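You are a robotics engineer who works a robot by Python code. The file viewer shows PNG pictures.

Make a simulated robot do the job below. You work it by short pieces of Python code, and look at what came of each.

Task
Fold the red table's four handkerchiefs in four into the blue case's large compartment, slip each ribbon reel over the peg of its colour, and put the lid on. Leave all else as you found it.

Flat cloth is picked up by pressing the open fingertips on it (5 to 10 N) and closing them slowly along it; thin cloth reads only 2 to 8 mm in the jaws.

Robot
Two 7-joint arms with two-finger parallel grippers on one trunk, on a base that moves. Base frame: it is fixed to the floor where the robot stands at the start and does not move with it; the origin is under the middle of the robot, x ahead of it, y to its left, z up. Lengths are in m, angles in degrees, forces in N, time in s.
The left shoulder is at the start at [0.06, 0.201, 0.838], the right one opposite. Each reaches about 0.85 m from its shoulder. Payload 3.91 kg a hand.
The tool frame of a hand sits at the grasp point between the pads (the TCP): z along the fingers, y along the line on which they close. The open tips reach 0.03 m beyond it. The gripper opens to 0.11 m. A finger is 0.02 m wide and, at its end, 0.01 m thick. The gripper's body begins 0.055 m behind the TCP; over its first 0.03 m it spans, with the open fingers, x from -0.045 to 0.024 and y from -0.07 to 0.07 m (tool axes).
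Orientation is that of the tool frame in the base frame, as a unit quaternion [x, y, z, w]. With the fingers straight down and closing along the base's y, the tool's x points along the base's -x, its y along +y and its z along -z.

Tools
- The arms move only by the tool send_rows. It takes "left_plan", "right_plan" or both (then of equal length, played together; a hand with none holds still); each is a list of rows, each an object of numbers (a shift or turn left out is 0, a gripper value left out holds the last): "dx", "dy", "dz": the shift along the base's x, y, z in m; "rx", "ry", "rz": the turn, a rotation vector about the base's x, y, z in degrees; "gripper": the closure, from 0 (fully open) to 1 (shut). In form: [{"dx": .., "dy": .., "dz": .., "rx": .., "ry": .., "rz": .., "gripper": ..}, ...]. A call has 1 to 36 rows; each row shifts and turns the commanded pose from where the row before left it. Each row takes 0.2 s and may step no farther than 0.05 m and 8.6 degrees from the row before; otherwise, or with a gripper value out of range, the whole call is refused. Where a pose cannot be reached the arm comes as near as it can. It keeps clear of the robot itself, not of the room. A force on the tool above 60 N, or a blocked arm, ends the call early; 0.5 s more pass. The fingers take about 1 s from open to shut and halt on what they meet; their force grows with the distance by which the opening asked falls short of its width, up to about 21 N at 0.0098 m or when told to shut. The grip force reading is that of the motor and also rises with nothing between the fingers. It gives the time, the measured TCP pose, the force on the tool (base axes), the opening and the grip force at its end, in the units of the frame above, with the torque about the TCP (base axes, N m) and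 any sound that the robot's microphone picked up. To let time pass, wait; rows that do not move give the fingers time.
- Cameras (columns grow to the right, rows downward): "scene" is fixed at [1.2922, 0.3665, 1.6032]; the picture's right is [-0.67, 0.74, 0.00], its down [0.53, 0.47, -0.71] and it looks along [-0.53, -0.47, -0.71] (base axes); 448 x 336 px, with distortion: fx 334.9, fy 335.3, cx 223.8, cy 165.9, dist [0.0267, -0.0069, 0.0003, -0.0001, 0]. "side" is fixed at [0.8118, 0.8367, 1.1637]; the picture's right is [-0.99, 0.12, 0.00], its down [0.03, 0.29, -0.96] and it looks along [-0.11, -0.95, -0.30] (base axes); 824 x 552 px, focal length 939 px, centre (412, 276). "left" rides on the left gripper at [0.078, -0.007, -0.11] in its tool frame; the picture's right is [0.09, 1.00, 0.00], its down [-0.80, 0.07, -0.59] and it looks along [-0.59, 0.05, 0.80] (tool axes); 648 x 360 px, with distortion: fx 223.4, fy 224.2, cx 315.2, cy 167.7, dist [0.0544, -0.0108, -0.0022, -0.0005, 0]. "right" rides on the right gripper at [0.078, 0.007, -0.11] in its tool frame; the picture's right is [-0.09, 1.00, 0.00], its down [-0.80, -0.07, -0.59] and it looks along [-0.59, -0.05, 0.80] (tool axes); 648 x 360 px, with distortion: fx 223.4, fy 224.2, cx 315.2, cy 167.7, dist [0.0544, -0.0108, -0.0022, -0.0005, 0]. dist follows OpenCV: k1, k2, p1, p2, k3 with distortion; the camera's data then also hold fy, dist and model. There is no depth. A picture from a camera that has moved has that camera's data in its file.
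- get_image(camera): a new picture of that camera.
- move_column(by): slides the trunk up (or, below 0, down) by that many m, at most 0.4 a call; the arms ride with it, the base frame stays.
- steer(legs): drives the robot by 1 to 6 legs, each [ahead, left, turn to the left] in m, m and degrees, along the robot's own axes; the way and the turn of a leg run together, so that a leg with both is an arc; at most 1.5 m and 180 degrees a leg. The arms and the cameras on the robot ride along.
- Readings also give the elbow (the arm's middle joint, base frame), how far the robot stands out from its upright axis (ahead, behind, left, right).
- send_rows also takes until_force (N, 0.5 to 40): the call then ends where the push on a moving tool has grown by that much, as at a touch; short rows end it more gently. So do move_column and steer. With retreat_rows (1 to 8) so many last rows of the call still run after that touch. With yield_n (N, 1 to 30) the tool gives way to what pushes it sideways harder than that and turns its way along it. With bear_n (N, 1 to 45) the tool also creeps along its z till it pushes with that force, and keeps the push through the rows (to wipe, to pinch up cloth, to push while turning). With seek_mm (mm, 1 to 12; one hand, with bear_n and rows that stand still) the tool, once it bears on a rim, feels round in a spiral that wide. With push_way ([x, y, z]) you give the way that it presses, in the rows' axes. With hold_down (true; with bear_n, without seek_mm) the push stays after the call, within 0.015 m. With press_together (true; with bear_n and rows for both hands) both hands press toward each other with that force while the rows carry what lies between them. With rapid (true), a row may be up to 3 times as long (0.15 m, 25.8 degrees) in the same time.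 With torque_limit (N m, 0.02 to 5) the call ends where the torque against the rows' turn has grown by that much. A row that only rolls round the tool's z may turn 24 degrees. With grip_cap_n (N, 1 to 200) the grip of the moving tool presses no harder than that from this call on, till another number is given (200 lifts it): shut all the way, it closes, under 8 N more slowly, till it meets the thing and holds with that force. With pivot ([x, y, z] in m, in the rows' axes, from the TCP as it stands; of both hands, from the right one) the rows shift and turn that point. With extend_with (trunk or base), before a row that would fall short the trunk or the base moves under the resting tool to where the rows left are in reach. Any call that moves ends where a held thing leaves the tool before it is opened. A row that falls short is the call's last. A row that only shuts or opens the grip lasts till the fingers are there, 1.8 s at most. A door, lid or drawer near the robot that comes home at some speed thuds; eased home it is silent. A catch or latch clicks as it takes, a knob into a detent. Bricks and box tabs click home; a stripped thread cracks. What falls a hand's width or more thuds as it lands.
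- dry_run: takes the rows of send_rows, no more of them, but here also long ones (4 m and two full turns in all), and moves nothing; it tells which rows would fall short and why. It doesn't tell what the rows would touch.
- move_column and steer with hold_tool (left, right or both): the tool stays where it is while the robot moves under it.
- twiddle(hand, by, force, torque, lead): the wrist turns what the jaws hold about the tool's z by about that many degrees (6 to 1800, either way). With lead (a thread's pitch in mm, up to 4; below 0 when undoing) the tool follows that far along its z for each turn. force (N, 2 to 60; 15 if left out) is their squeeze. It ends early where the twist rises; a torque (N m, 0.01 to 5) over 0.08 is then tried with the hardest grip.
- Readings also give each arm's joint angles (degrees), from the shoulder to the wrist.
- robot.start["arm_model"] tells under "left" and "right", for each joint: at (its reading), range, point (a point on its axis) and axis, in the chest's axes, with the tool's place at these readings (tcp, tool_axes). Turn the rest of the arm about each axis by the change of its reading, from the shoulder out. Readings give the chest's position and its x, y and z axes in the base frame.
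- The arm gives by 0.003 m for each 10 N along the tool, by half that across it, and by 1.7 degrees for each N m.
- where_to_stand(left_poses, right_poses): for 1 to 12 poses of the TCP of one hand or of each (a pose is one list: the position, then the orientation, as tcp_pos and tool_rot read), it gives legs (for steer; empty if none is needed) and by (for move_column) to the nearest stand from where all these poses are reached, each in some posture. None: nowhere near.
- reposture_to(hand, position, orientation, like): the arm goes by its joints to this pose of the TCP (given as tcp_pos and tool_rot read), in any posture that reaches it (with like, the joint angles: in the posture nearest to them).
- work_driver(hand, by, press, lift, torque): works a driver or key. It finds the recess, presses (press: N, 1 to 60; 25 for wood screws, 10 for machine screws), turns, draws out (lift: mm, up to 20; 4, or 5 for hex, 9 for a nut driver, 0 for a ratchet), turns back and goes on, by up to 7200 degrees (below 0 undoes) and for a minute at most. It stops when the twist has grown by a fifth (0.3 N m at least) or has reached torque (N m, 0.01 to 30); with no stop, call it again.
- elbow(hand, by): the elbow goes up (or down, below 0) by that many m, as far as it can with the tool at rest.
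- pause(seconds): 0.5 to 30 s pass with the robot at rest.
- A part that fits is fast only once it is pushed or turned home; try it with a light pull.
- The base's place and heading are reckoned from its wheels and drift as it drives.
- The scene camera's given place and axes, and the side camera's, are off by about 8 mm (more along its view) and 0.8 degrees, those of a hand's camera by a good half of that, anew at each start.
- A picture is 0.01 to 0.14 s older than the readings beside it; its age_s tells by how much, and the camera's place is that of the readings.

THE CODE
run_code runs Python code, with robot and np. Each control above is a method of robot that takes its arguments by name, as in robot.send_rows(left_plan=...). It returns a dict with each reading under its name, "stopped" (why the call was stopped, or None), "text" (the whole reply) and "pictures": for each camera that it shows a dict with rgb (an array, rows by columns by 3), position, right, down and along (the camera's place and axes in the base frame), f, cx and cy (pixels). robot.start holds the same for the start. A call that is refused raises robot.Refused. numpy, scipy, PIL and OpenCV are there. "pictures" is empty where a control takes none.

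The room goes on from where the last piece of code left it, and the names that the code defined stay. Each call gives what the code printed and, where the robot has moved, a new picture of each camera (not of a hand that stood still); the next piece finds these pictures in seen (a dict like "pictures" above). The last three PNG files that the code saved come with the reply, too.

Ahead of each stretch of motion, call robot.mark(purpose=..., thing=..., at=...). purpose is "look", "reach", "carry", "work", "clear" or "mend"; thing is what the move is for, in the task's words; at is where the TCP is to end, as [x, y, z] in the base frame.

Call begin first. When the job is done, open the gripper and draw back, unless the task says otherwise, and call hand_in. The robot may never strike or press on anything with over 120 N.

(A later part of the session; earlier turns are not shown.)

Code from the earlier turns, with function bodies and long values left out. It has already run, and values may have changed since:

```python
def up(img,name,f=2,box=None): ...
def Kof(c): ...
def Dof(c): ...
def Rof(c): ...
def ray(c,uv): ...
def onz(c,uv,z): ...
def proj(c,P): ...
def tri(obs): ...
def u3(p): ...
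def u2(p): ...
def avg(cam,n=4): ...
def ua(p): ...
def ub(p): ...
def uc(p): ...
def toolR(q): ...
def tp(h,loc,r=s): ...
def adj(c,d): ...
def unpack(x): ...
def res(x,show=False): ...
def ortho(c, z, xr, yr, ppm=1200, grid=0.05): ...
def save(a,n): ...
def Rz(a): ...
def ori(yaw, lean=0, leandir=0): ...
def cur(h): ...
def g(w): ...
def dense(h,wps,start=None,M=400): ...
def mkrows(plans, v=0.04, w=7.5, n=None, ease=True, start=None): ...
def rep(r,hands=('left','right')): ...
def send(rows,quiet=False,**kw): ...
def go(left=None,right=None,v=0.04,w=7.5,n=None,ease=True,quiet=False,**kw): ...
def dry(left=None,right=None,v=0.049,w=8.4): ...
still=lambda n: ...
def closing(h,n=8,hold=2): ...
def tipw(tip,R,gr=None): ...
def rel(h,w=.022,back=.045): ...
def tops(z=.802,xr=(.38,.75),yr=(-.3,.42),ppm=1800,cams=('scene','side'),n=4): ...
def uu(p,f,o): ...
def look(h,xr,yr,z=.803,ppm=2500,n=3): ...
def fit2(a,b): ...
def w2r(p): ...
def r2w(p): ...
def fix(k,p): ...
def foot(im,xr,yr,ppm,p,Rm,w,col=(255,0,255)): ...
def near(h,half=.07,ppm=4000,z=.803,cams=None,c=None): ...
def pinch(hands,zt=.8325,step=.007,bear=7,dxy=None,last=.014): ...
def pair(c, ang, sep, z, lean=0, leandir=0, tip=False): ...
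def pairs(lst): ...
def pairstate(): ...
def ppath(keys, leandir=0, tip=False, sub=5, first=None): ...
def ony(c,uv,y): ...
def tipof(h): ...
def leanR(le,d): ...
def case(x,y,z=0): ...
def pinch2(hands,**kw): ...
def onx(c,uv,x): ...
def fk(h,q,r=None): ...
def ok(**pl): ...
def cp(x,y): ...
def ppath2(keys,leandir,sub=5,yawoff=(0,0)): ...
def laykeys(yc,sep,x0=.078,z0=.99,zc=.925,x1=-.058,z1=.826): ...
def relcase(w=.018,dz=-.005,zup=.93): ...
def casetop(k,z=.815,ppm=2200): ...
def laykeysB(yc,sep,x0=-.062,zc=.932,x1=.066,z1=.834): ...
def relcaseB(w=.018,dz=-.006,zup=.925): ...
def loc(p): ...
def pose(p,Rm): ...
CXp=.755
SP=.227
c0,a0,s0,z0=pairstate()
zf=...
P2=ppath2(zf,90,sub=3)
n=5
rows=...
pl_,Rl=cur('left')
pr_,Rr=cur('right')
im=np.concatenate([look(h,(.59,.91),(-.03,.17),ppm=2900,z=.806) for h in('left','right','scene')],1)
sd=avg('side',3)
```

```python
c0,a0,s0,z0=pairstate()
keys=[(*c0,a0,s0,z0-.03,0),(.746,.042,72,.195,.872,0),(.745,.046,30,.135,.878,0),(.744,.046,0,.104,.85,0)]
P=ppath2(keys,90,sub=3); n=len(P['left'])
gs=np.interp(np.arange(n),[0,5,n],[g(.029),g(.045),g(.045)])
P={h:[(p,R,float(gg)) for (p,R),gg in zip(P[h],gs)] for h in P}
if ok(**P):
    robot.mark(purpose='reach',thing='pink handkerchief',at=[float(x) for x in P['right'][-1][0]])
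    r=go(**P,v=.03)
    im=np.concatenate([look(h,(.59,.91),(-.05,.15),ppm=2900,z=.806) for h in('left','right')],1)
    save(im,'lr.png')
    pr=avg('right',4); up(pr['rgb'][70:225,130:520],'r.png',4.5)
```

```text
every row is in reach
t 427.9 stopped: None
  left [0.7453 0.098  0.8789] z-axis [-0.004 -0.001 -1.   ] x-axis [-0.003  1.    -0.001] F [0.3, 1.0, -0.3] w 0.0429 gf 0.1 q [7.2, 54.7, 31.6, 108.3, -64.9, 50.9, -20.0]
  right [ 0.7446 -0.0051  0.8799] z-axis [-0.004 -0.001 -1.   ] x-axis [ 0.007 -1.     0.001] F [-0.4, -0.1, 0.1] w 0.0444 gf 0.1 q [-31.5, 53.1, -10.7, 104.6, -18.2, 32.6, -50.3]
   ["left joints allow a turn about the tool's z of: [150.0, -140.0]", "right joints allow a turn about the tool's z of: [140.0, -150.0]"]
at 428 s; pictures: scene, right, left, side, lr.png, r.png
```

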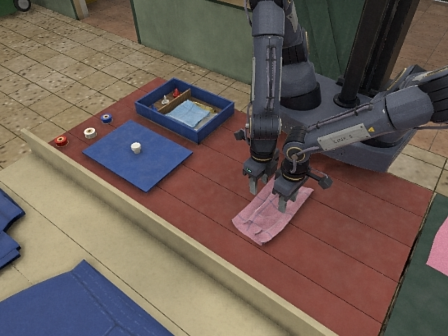

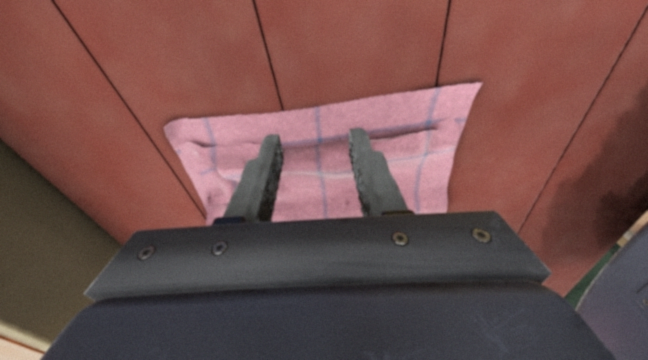

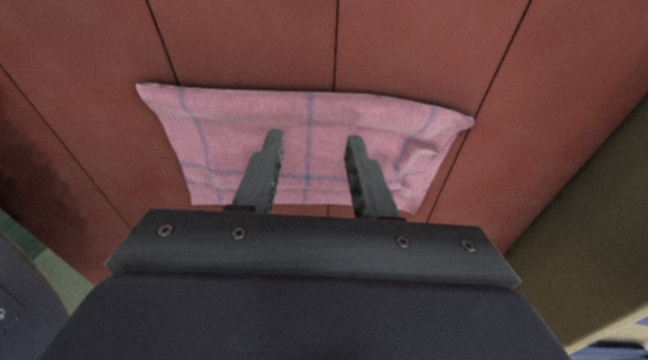

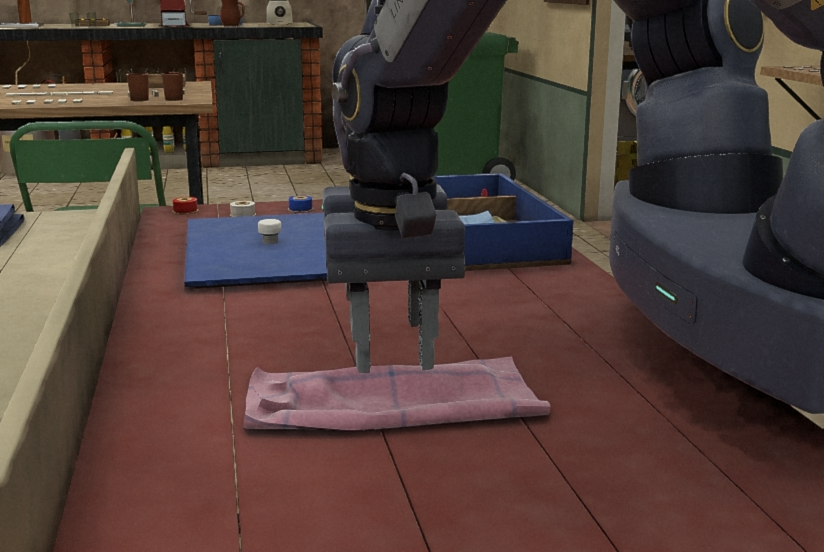

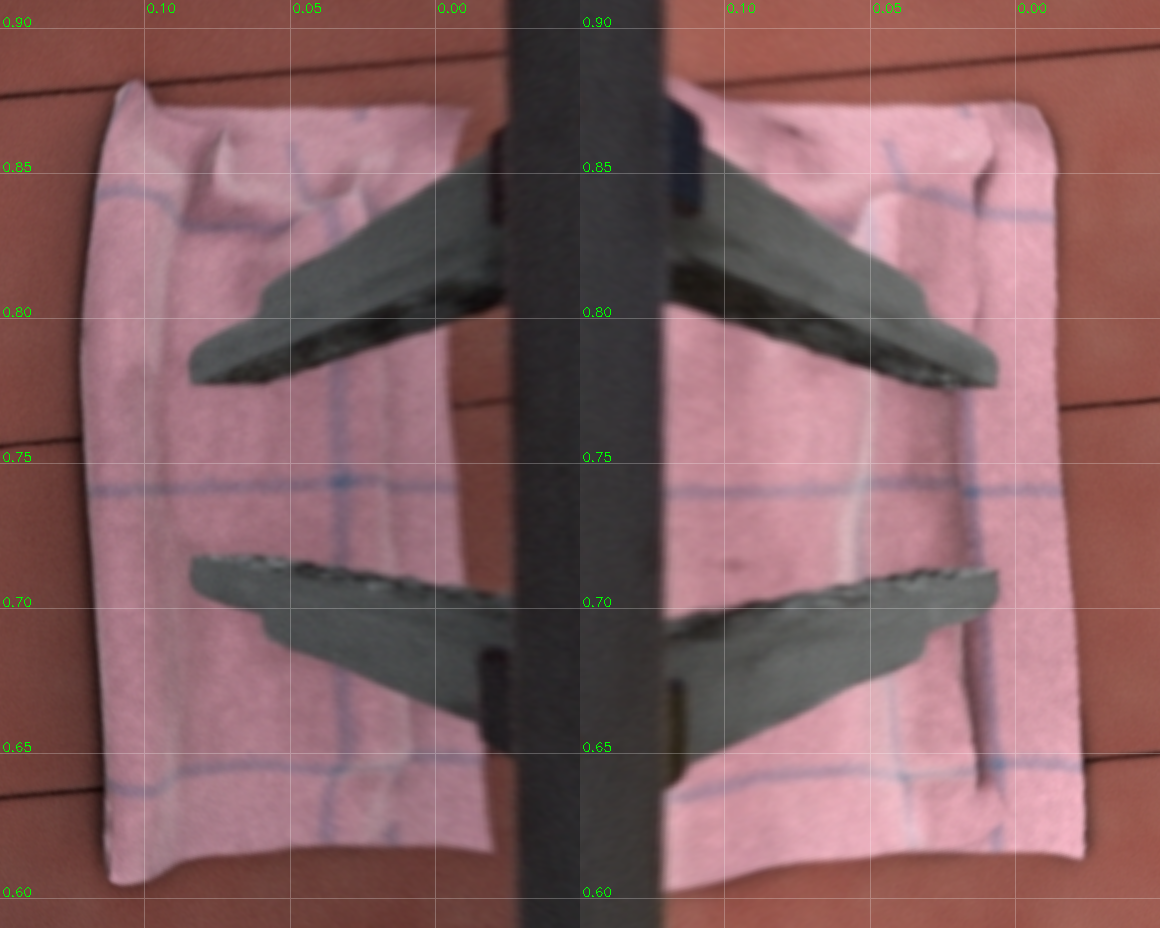

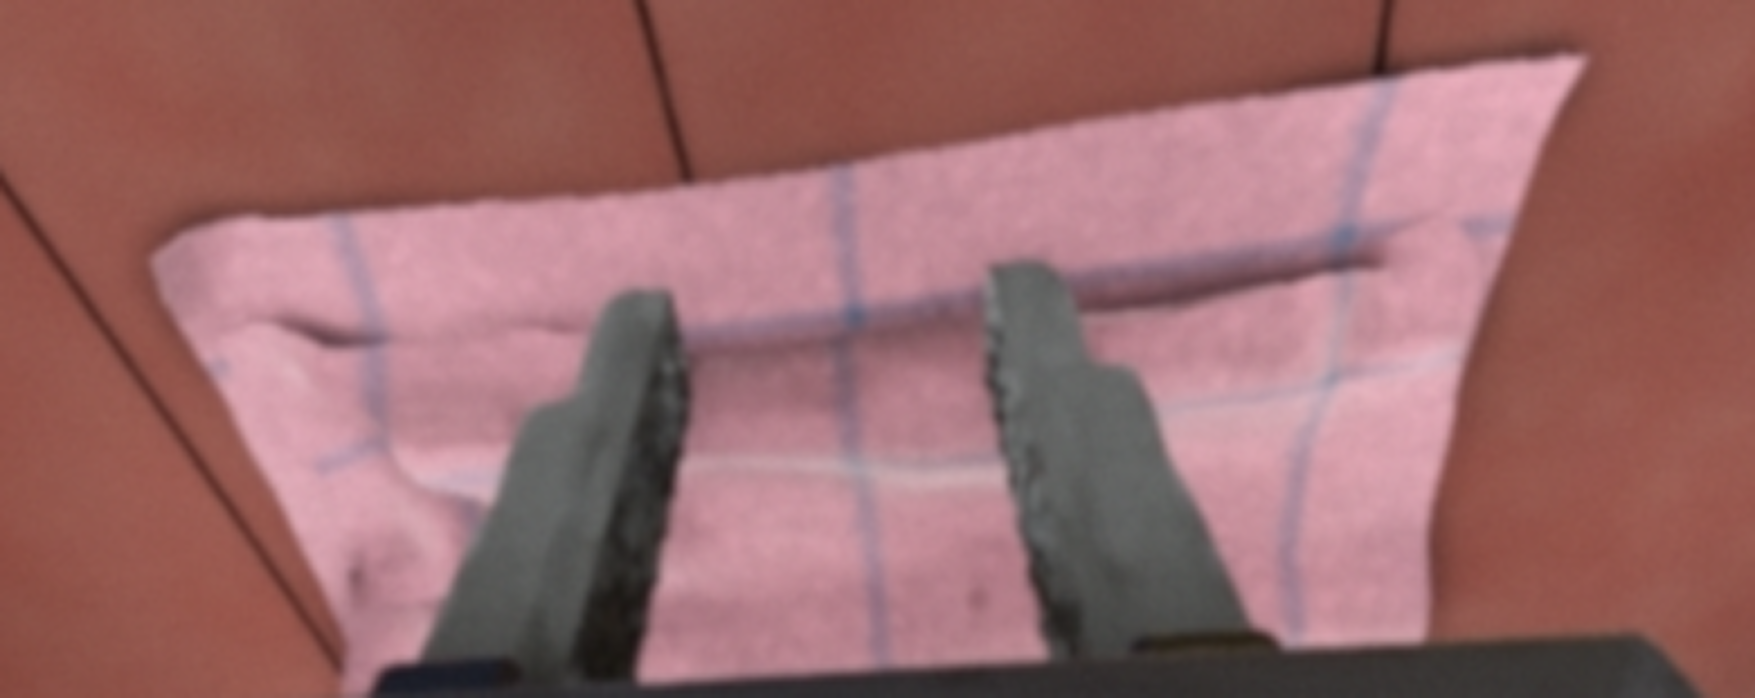

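```python
Rl=ori(-90,7,90); Rr=ori(90)
wl=[tipw((.7435,.103,.835),Rl,g(.045)),tipw((.743,.104,.815),Rl,g(.045)),tipw((.743,.104,.8075),Rl,g(.045))]
wr=[((.745,.018,.868),Rr,g(.10)),((.745,.024,.85),Rr,g(.10)),((.745,.023,.837),Rr,g(.10))]
if ok(left=wl,right=wr):
    robot.mark(purpose='work',thing='pink handkerchief',at=[.745,.005,.832])
    r=go(left=wl,right=wr,v=.012)
    r=send({h:[dict(dz=-.003)]+still(3) for h in('left','right')},bear_n=3.5)
    pr=avg('right',4); up(pr['rgb'][70:225,130:520],'r.png',4.5)
```

```text
every row is in reach
t 429.6 stopped: None
  left [0.7424 0.1074 0.8375] z-axis [ 0.001 -0.123 -0.992] x-axis [ 0.001  0.992 -0.123] F [0.2, 0.3, 0.8] w 0.0429 gf 0.0 q [12.9, 58.1, 28.9, 110.2, -70.2, 39.9, -21.2]
  right [0.7445 0.0235 0.8371] z-axis [ 0.006 -0.006 -1.   ] x-axis [-0.006 -1.     0.006] F [0.0, 0.0, 0.1] w 0.0999 gf 0.0 q [-33.5, 61.6, -11.0, 100.9, -18.0, 28.3, -46.1]
   ["left joints allow a turn about the tool's z of: [150.0, -140.0]", "right joints allow a turn about the tool's z of: [140.0, -150.0]"]
t 431.6 stopped: None
  left [0.7422 0.1081 0.8344] z-axis [ 0.003 -0.127 -0.992] x-axis [ 0.004  0.992 -0.127] F [0.4, -0.1, 0.3] w 0.0447 gf 0.0 q [12.9, 58.4, 28.4, 110.2, -70.7, 39.3, -21.1]
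  right [0.7446 0.023  0.8323] z-axis [-0.    -0.003 -1.   ] x-axis [-0.006 -1.     0.003] F [-0.2, 0.0, 4.3] w 0.0999 gf 0.0 q [-33.1, 62.3, -10.9, 100.5, -18.1, 28.1, -46.3]
   ["left joints allow a turn about the tool's z of: [150.0, -140.0]", "right joints allow a turn about the tool's z of: [140.0, -150.0]"]
at 432 s; pictures: scene, right, left, side, r.png
```

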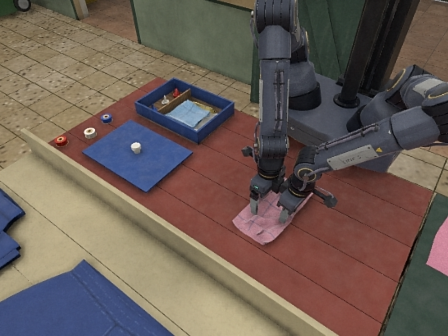

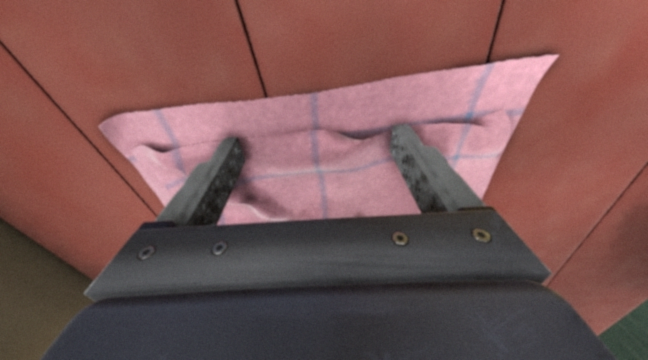

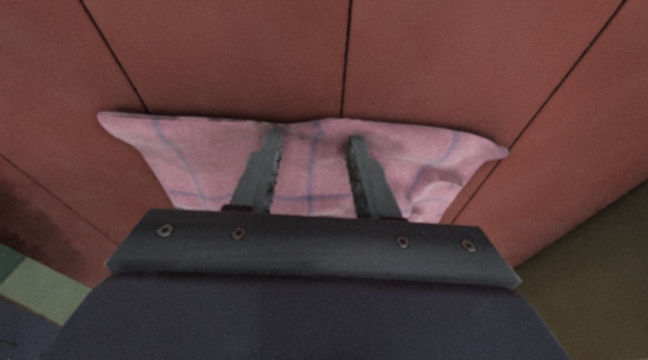

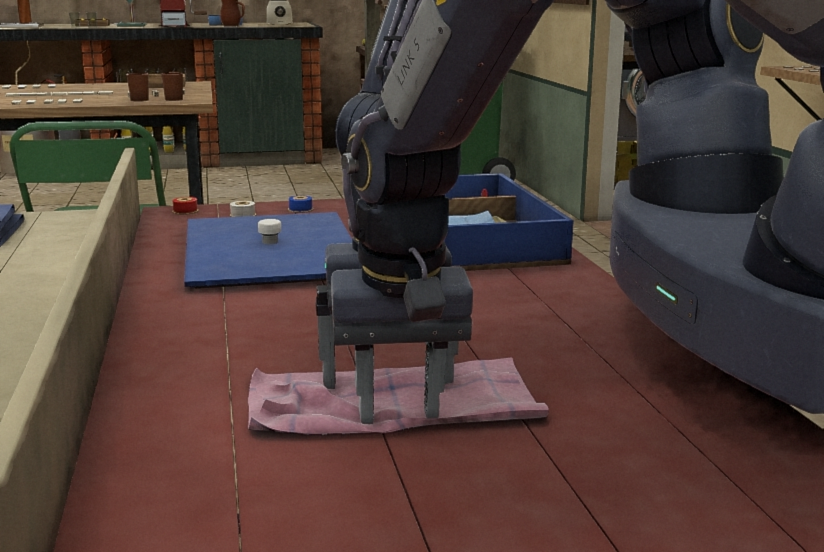

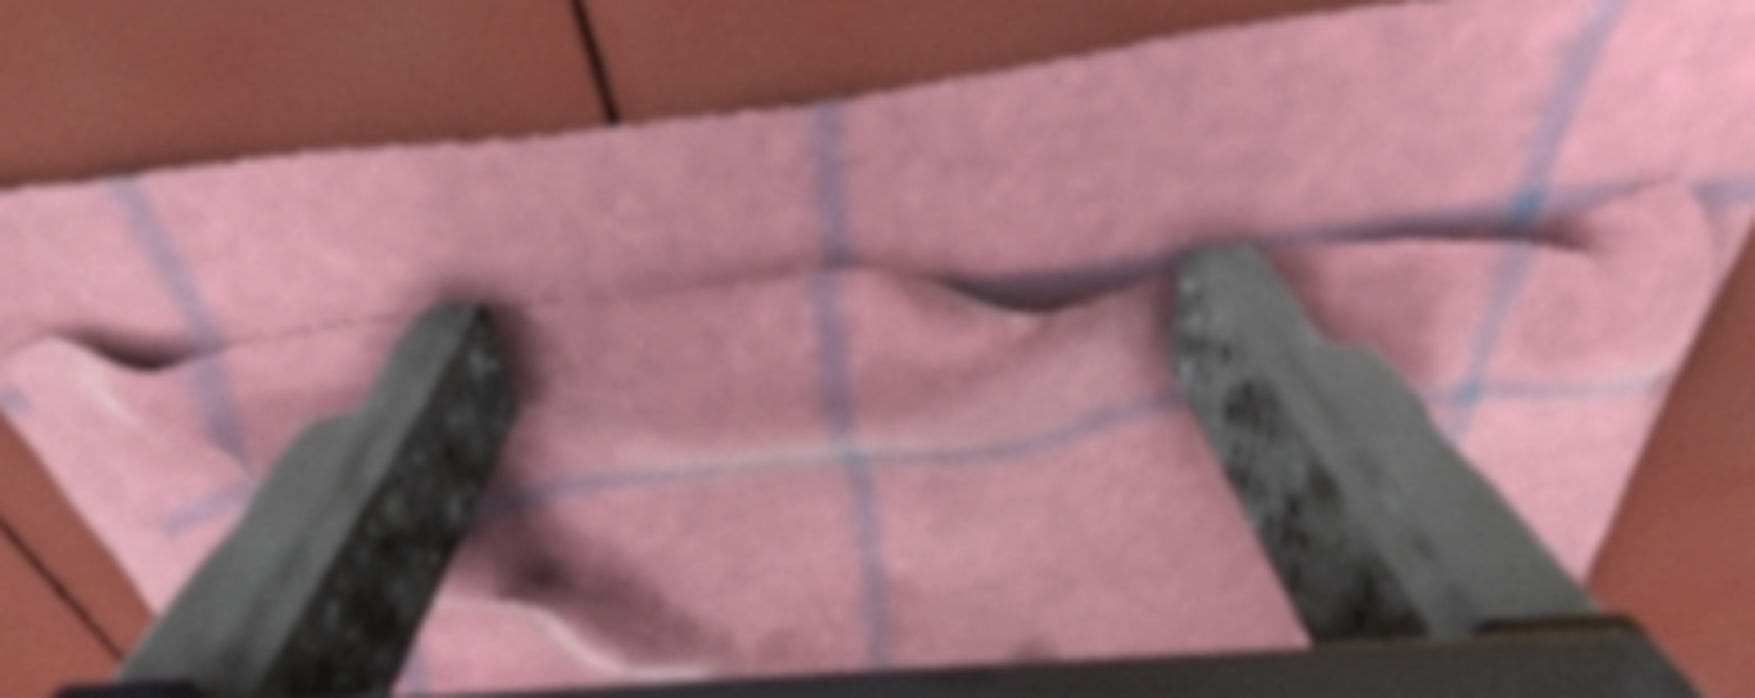

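```python
robot.mark(purpose='work',thing='pink handkerchief',at=[.745,.009,.832])
r=send({'left':[dict(dz=-.0012)]+still(3)},bear_n=7,hold_down=True)
r=send({'right':[dict(dy=-.003,dz=.0004),dict(dy=-.004),dict(dy=-.004),dict(dy=-.003)]})
robot.mark(purpose='reach',thing='pink handkerchief',at=[.744,-.008,.842])
pr_,Rr=cur('right')
r=go(right=[(pr_+[0,-.003,.009],ori(90),g(.10)),((.744,-.008,.845),ori(90),g(.045))],v=.012,ease=False)
im=np.concatenate([look(h,(.59,.91),(-.05,.15),ppm=2900,z=.804) for h in('left','right')],1)
save(im,'lr.png')
save(near('right',.045,9000,z=.803),'n.png')
```

```text
t 432.9 stopped: None
  left [0.7426 0.1076 0.8324] z-axis [ 0.001 -0.123 -0.992] x-axis [ 0.006  0.992 -0.123] F [-0.3, 1.5, 7.7] w 0.0447 gf 0.1 q [12.7, 58.8, 28.2, 109.9, -70.7, 39.4, -21.1]
   ["left joints allow a turn about the tool's z of: [150.0, -140.0]"]
t 433.9 stopped: None
  right [0.744  0.0091 0.8324] z-axis [ 0.001 -0.001 -1.   ] x-axis [-0.007 -1.     0.001] F [-0.4, 1.6, 2.1] w 0.0999 gf 0.0 q [-31.7, 61.3, -11.3, 102.2, -18.7, 26.9, -47.2]
   ["right joints allow a turn about the tool's z of: [150.0, -160.0]"]
t 435.3 stopped: None
  right [ 0.7444 -0.0086  0.8447] z-axis [-0.001 -0.004 -1.   ] x-axis [ 0.003 -1.     0.004] F [-0.3, 0.0, -0.2] w 0.0453 gf 0.0 q [-29.9, 58.2, -11.2, 104.1, -19.6, 27.9, -49.3]
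   ["right joints allow a turn about the tool's z of: [150.0, -160.0]"]
at 435 s; pictures: scene, right, side, lr.png, n.png
```

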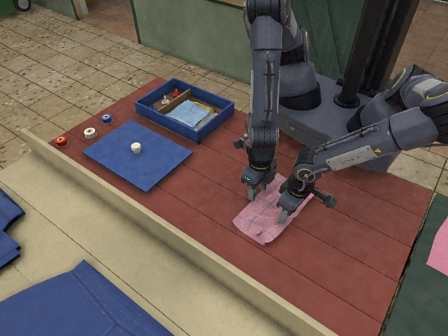

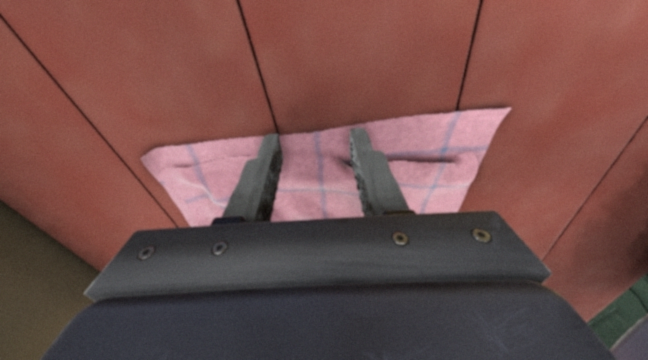

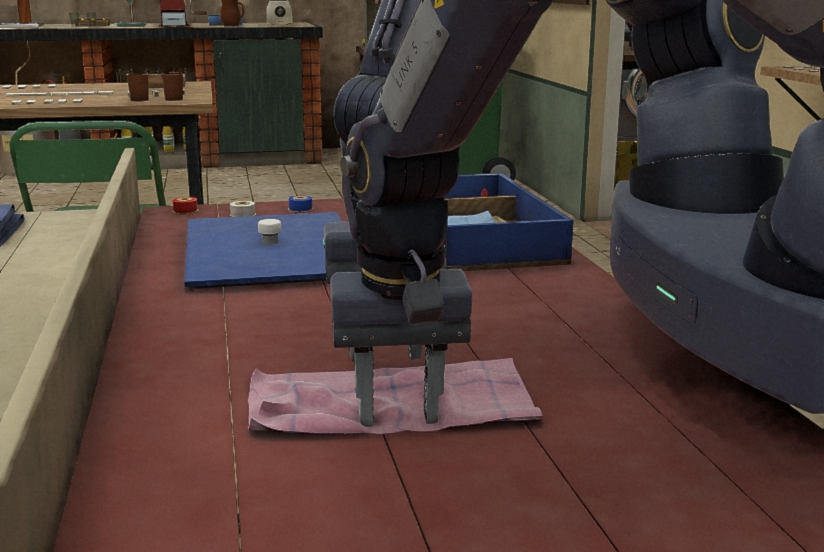

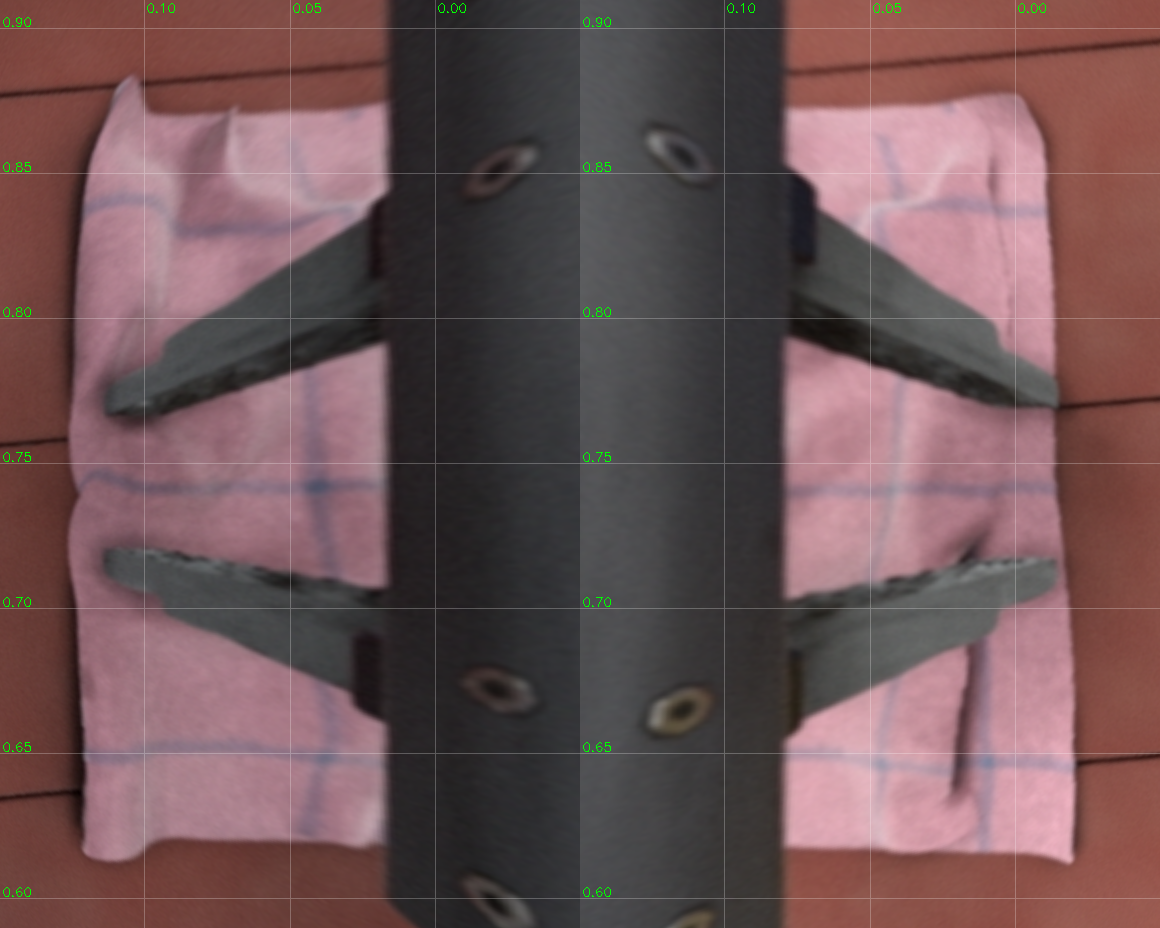

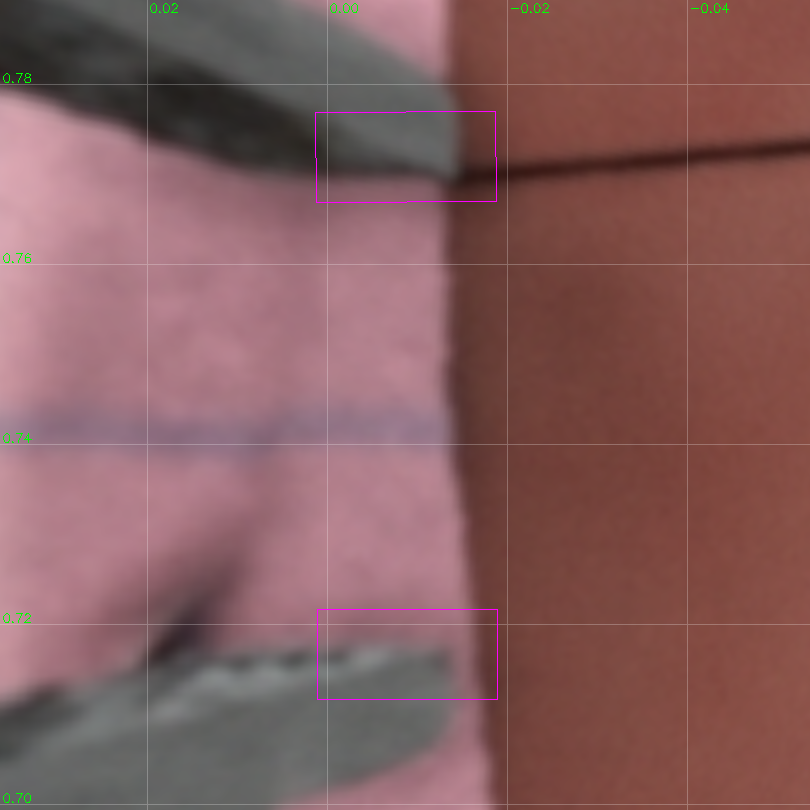

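```python
robot.mark(purpose='work',thing='pink handkerchief',at=[.745,-.0105,.832])
r=go(left=[((.744,.1035,.8375),ori(-90),g(.045))],right=[((.745,-.0105,.837),ori(91.5),g(.045))],v=.012,w=4,ease=False,quiet=True)
r=pinch2(['left','right'],zt=.832,step=.007)
if max(r['left_gripper_width'],r['right_gripper_width'])<.004 and min(r['left_gripper_width'],r['right_gripper_width'])>.0008 and min(r['left_grasp_force'],r['right_grasp_force'])>15:
    robot.mark(purpose='carry',thing='pink handkerchief',at=[.745,-.009,.885])
    pl,Rl=cur('left');pr,Rr=cur('right')
    r=go(left=[(pl+[0,-.0015,.052],Rl)],right=[(pr+[0,.0015,.052],Rr)],v=.015)
p=avg('right',3); q=avg('left',3)
up(np.concatenate([p['rgb'][60:220,160:480],q['rgb'][60:220,160:480]],0),'r.png',3)
sd=avg('side',3); up(sd['rgb'],'sd.png',4,(230,280,570,460))
```

```text
t 444.8 stopped: None
  left [0.7435 0.1028 0.8318] z-axis [-0.001 -0.004 -1.   ] x-axis [ 0.001  1.    -0.004] F [-1.2, 0.1, 6.7] w 0.0072 gf 2.5 q [6.4, 60.0, 25.7, 107.8, -70.7, 44.8, -17.1]
  right [ 0.7455 -0.0098  0.8315] z-axis [ 0.007  0.004 -1.   ] x-axis [ 0.028 -1.    -0.004] F [-0.1, 1.1, 6.7] w 0.0018 gf 21.4 q [-29.0, 60.0, -11.2, 103.9, -20.6, 25.3, -50.1]
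   ["left joints allow a turn about the tool's z of: [160.0, -150.0]", "right joints allow a turn about the tool's z of: [150.0, -160.0]"]
t 450.2 stopped: None
  left [0.7436 0.1026 0.8316] z-axis [ 0.003 -0.006 -1.   ] x-axis [ 0.003  1.    -0.006] F [0.6, 0.6, 6.4] w 0.0036 gf 3.7 q [6.2, 59.9, 25.5, 107.9, -71.1, 44.5, -16.6]
   ["left joints allow a turn about the tool's z of: [160.0, -150.0]"]
at 450 s; pictures: scene, right, left, side, r.png, sd.png
```

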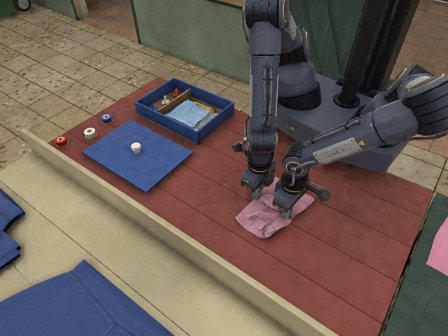

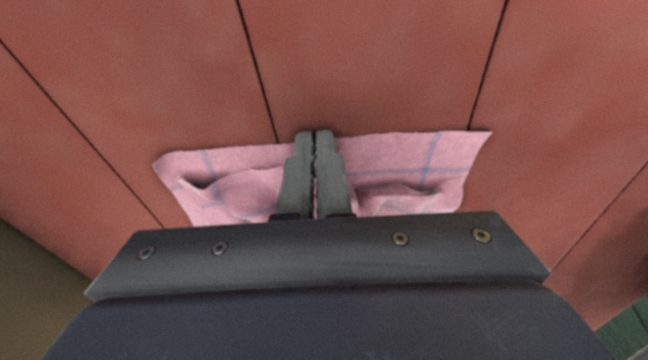

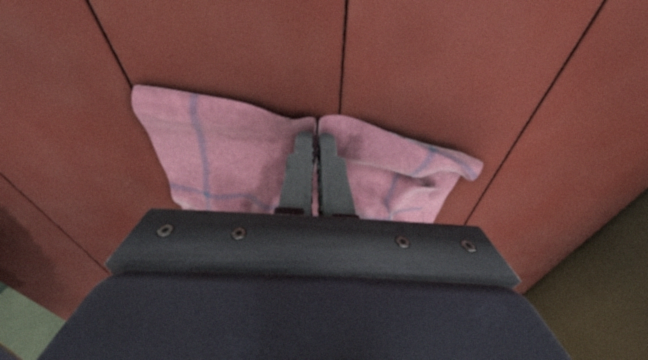

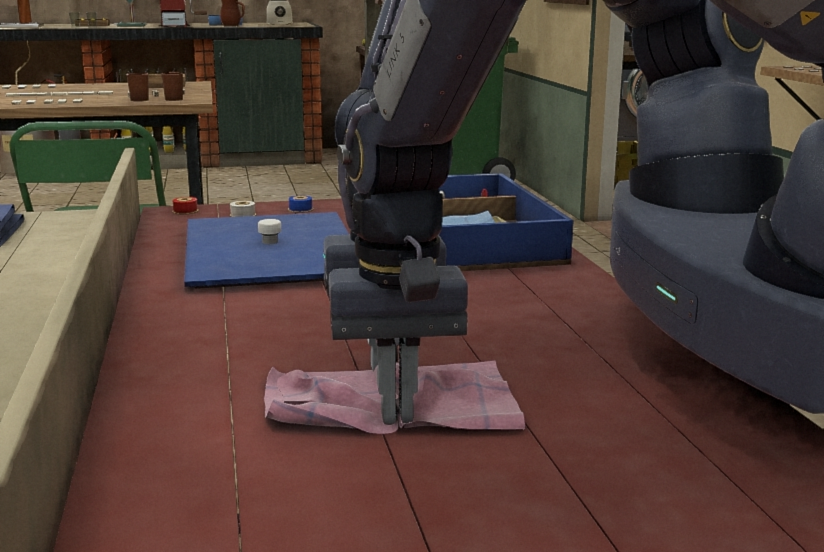

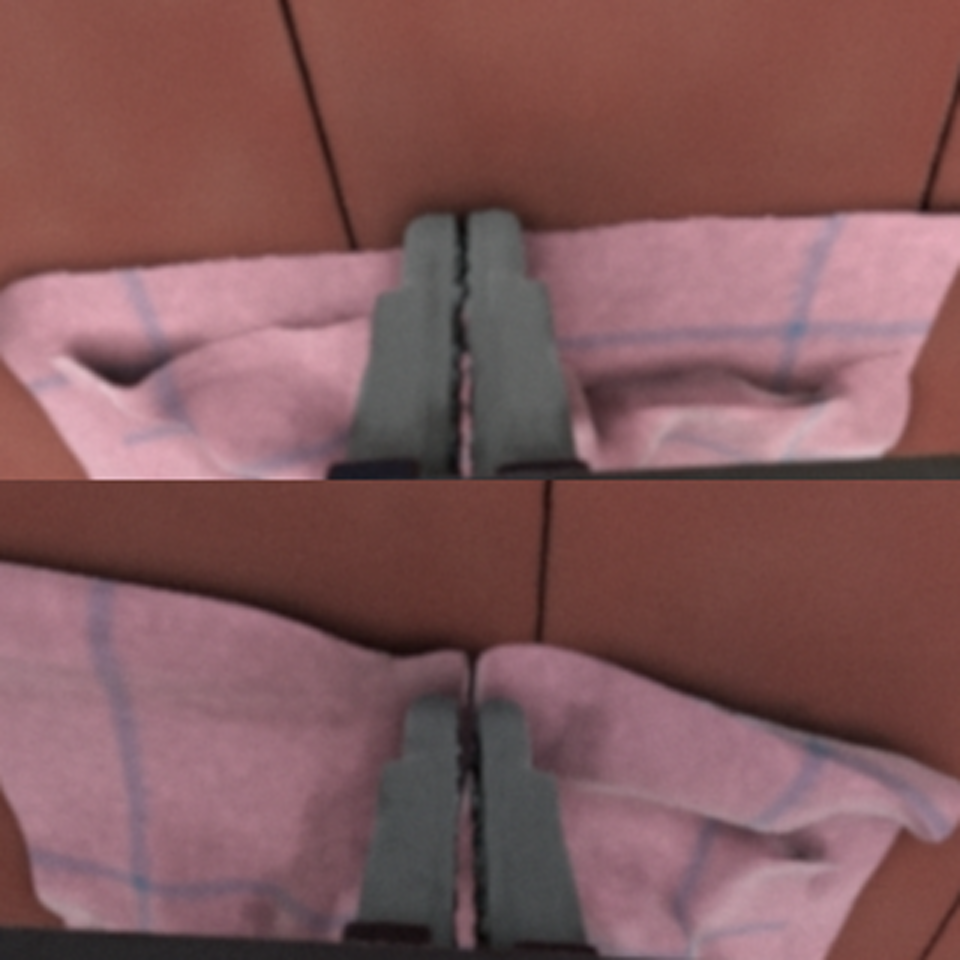

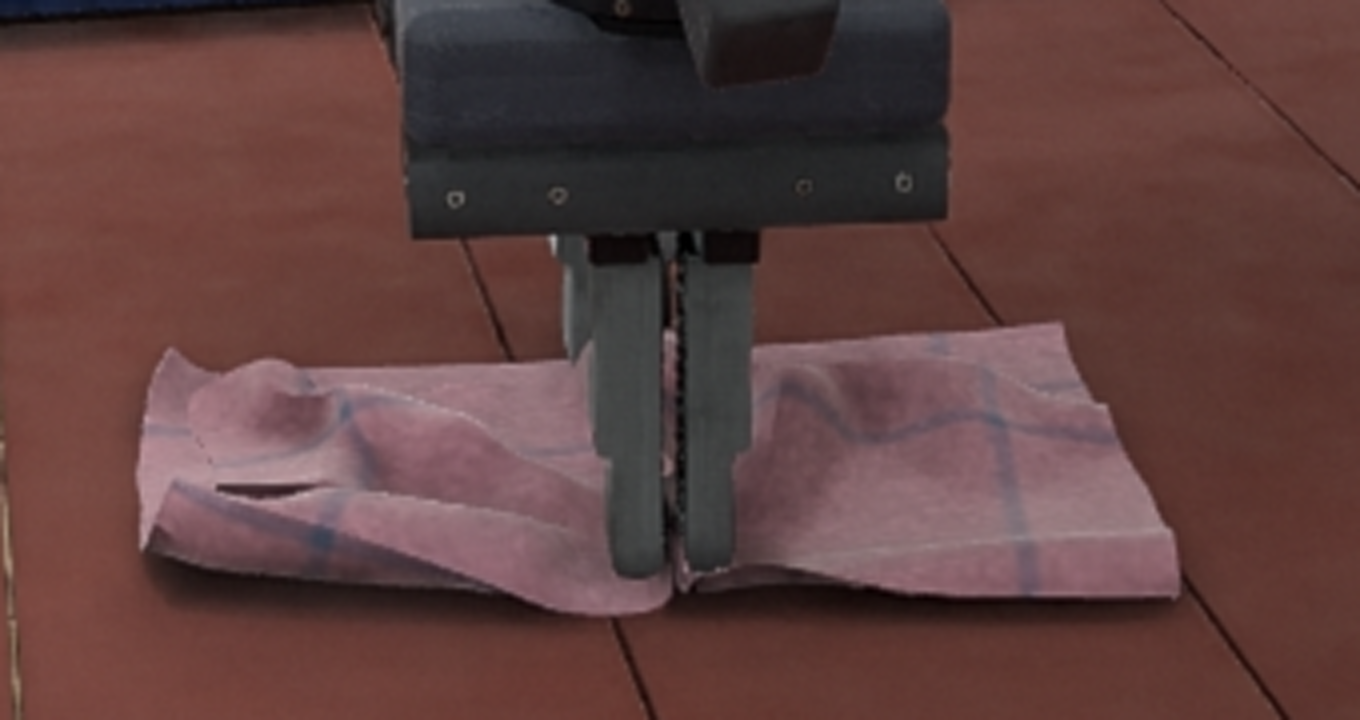

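```python
im=np.concatenate([look(h,(.60,.89),(-.05,.16),ppm=2900,z=.804) for h in('left','right','side')],1)
save(im,'lr.png')
pr=avg('right',4); up(pr['rgb'][100:225,130:520],'r.png',4.5)
pr=avg('left',4); up(pr['rgb'][70:225,110:500],'l.png',4.5)
```

```text
at 450 s; pictures: lr.png, r.png, l.png
```

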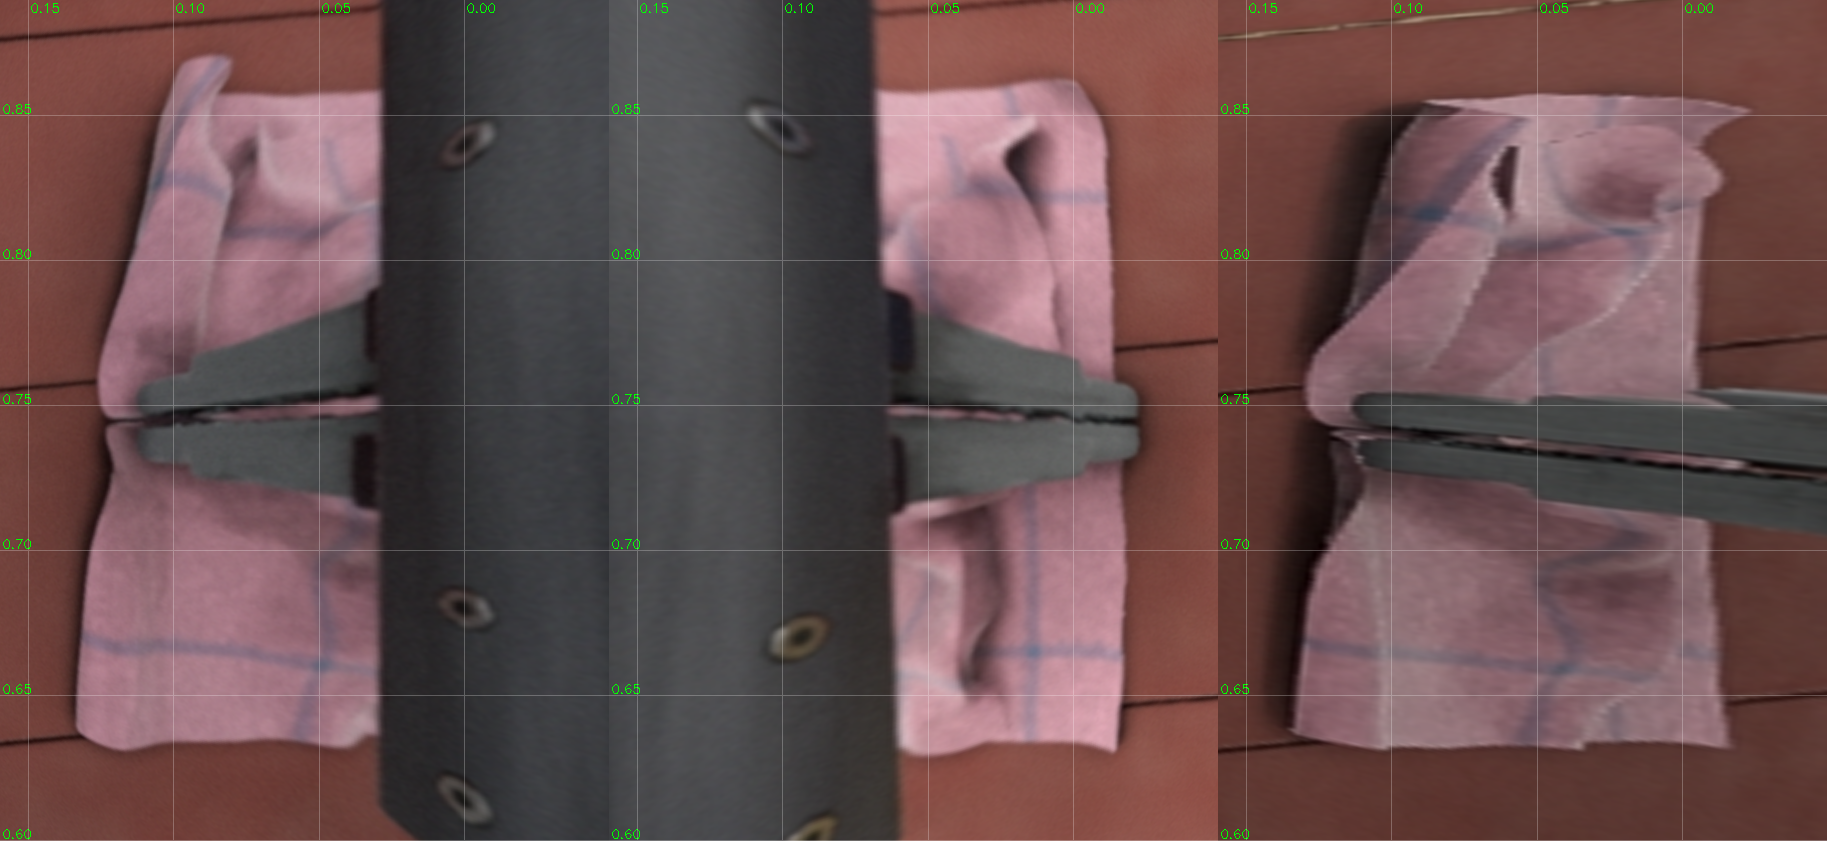

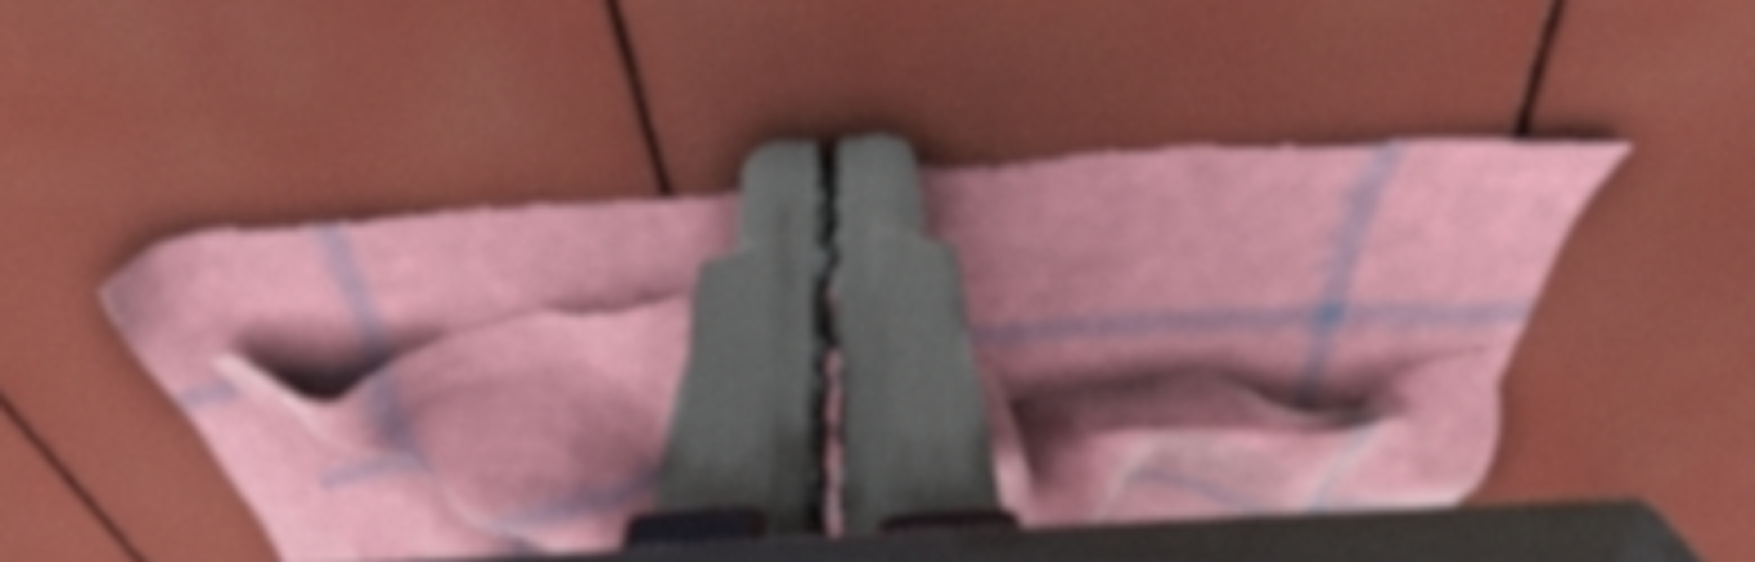

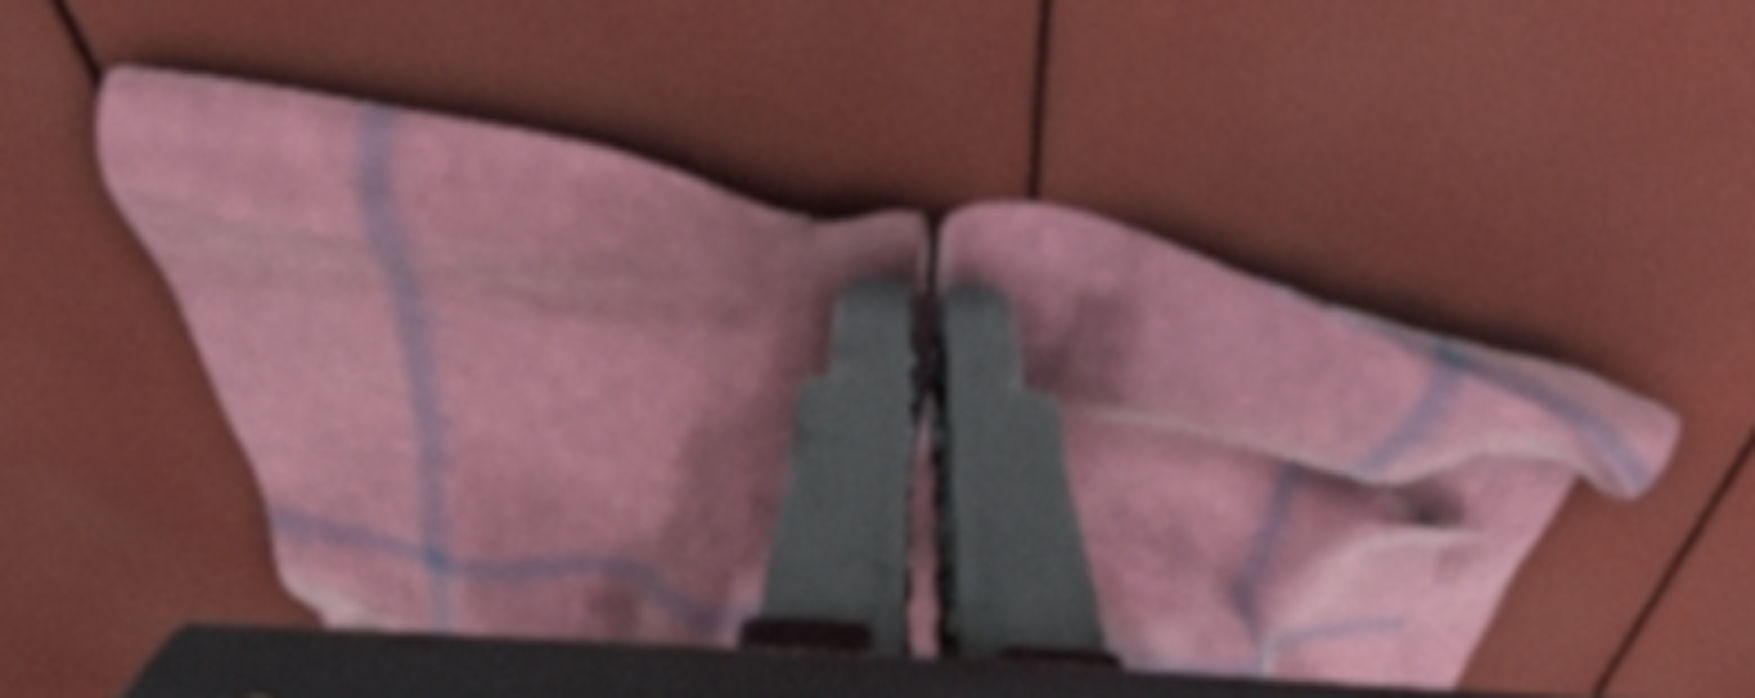

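```python
robot.mark(purpose='mend',thing='pink handkerchief',at=[.745,-.01,.87])
n=6
r=send({h:[dict(gripper=g(.003+.041*(i+1)/n)) for i in range(n)] for h in('left','right')})
pl_,Rl=cur('left');pr_,Rr=cur('right')
r=go(left=[(pl_+[0,0,.015],Rl),(pl_+[0,.002,.042],Rl)],right=[(pr_+[0,0,.015],Rr),(pr_+[0,-.006,.042],Rr)],v=.02,ease=False,quiet=True)
im=np.concatenate([look(h,(.59,.90),(-.05,.16),ppm=2900,z=.804) for h in('left','right','side')],1)
save(im,'lr.png')
pr=avg('right',4); up(pr['rgb'][70:225,130:520],'r.png',4.5)
sd=avg('side',3); up(sd['rgb'],'sd.png',5,(230,330,570,450))
```

```text
t 453.8 stopped: None
  left [0.7441 0.1021 0.8317] z-axis [ 0.003 -0.    -1.   ] x-axis [0.003 1.    0.   ] F [0.3, 0.9, 1.8] w 0.0438 gf 0.0 q [6.0, 59.9, 25.5, 107.8, -70.8, 44.8, -16.6]
  right [ 0.7456 -0.0095  0.8318] z-axis [ 0.007  0.004 -1.   ] x-axis [ 0.028 -1.    -0.004] F [0.5, 0.2, 1.7] w 0.0444 gf 0.1 q [-29.1, 59.9, -11.2, 104.1, -20.6, 25.3, -50.0]
   ["left joints allow a turn about the tool's z of: [160.0, -150.0]", "right joints allow a turn about the tool's z of: [150.0, -160.0]"]
at 455 s; pictures: scene, right, left, side, lr.png, r.png, sd.png
```

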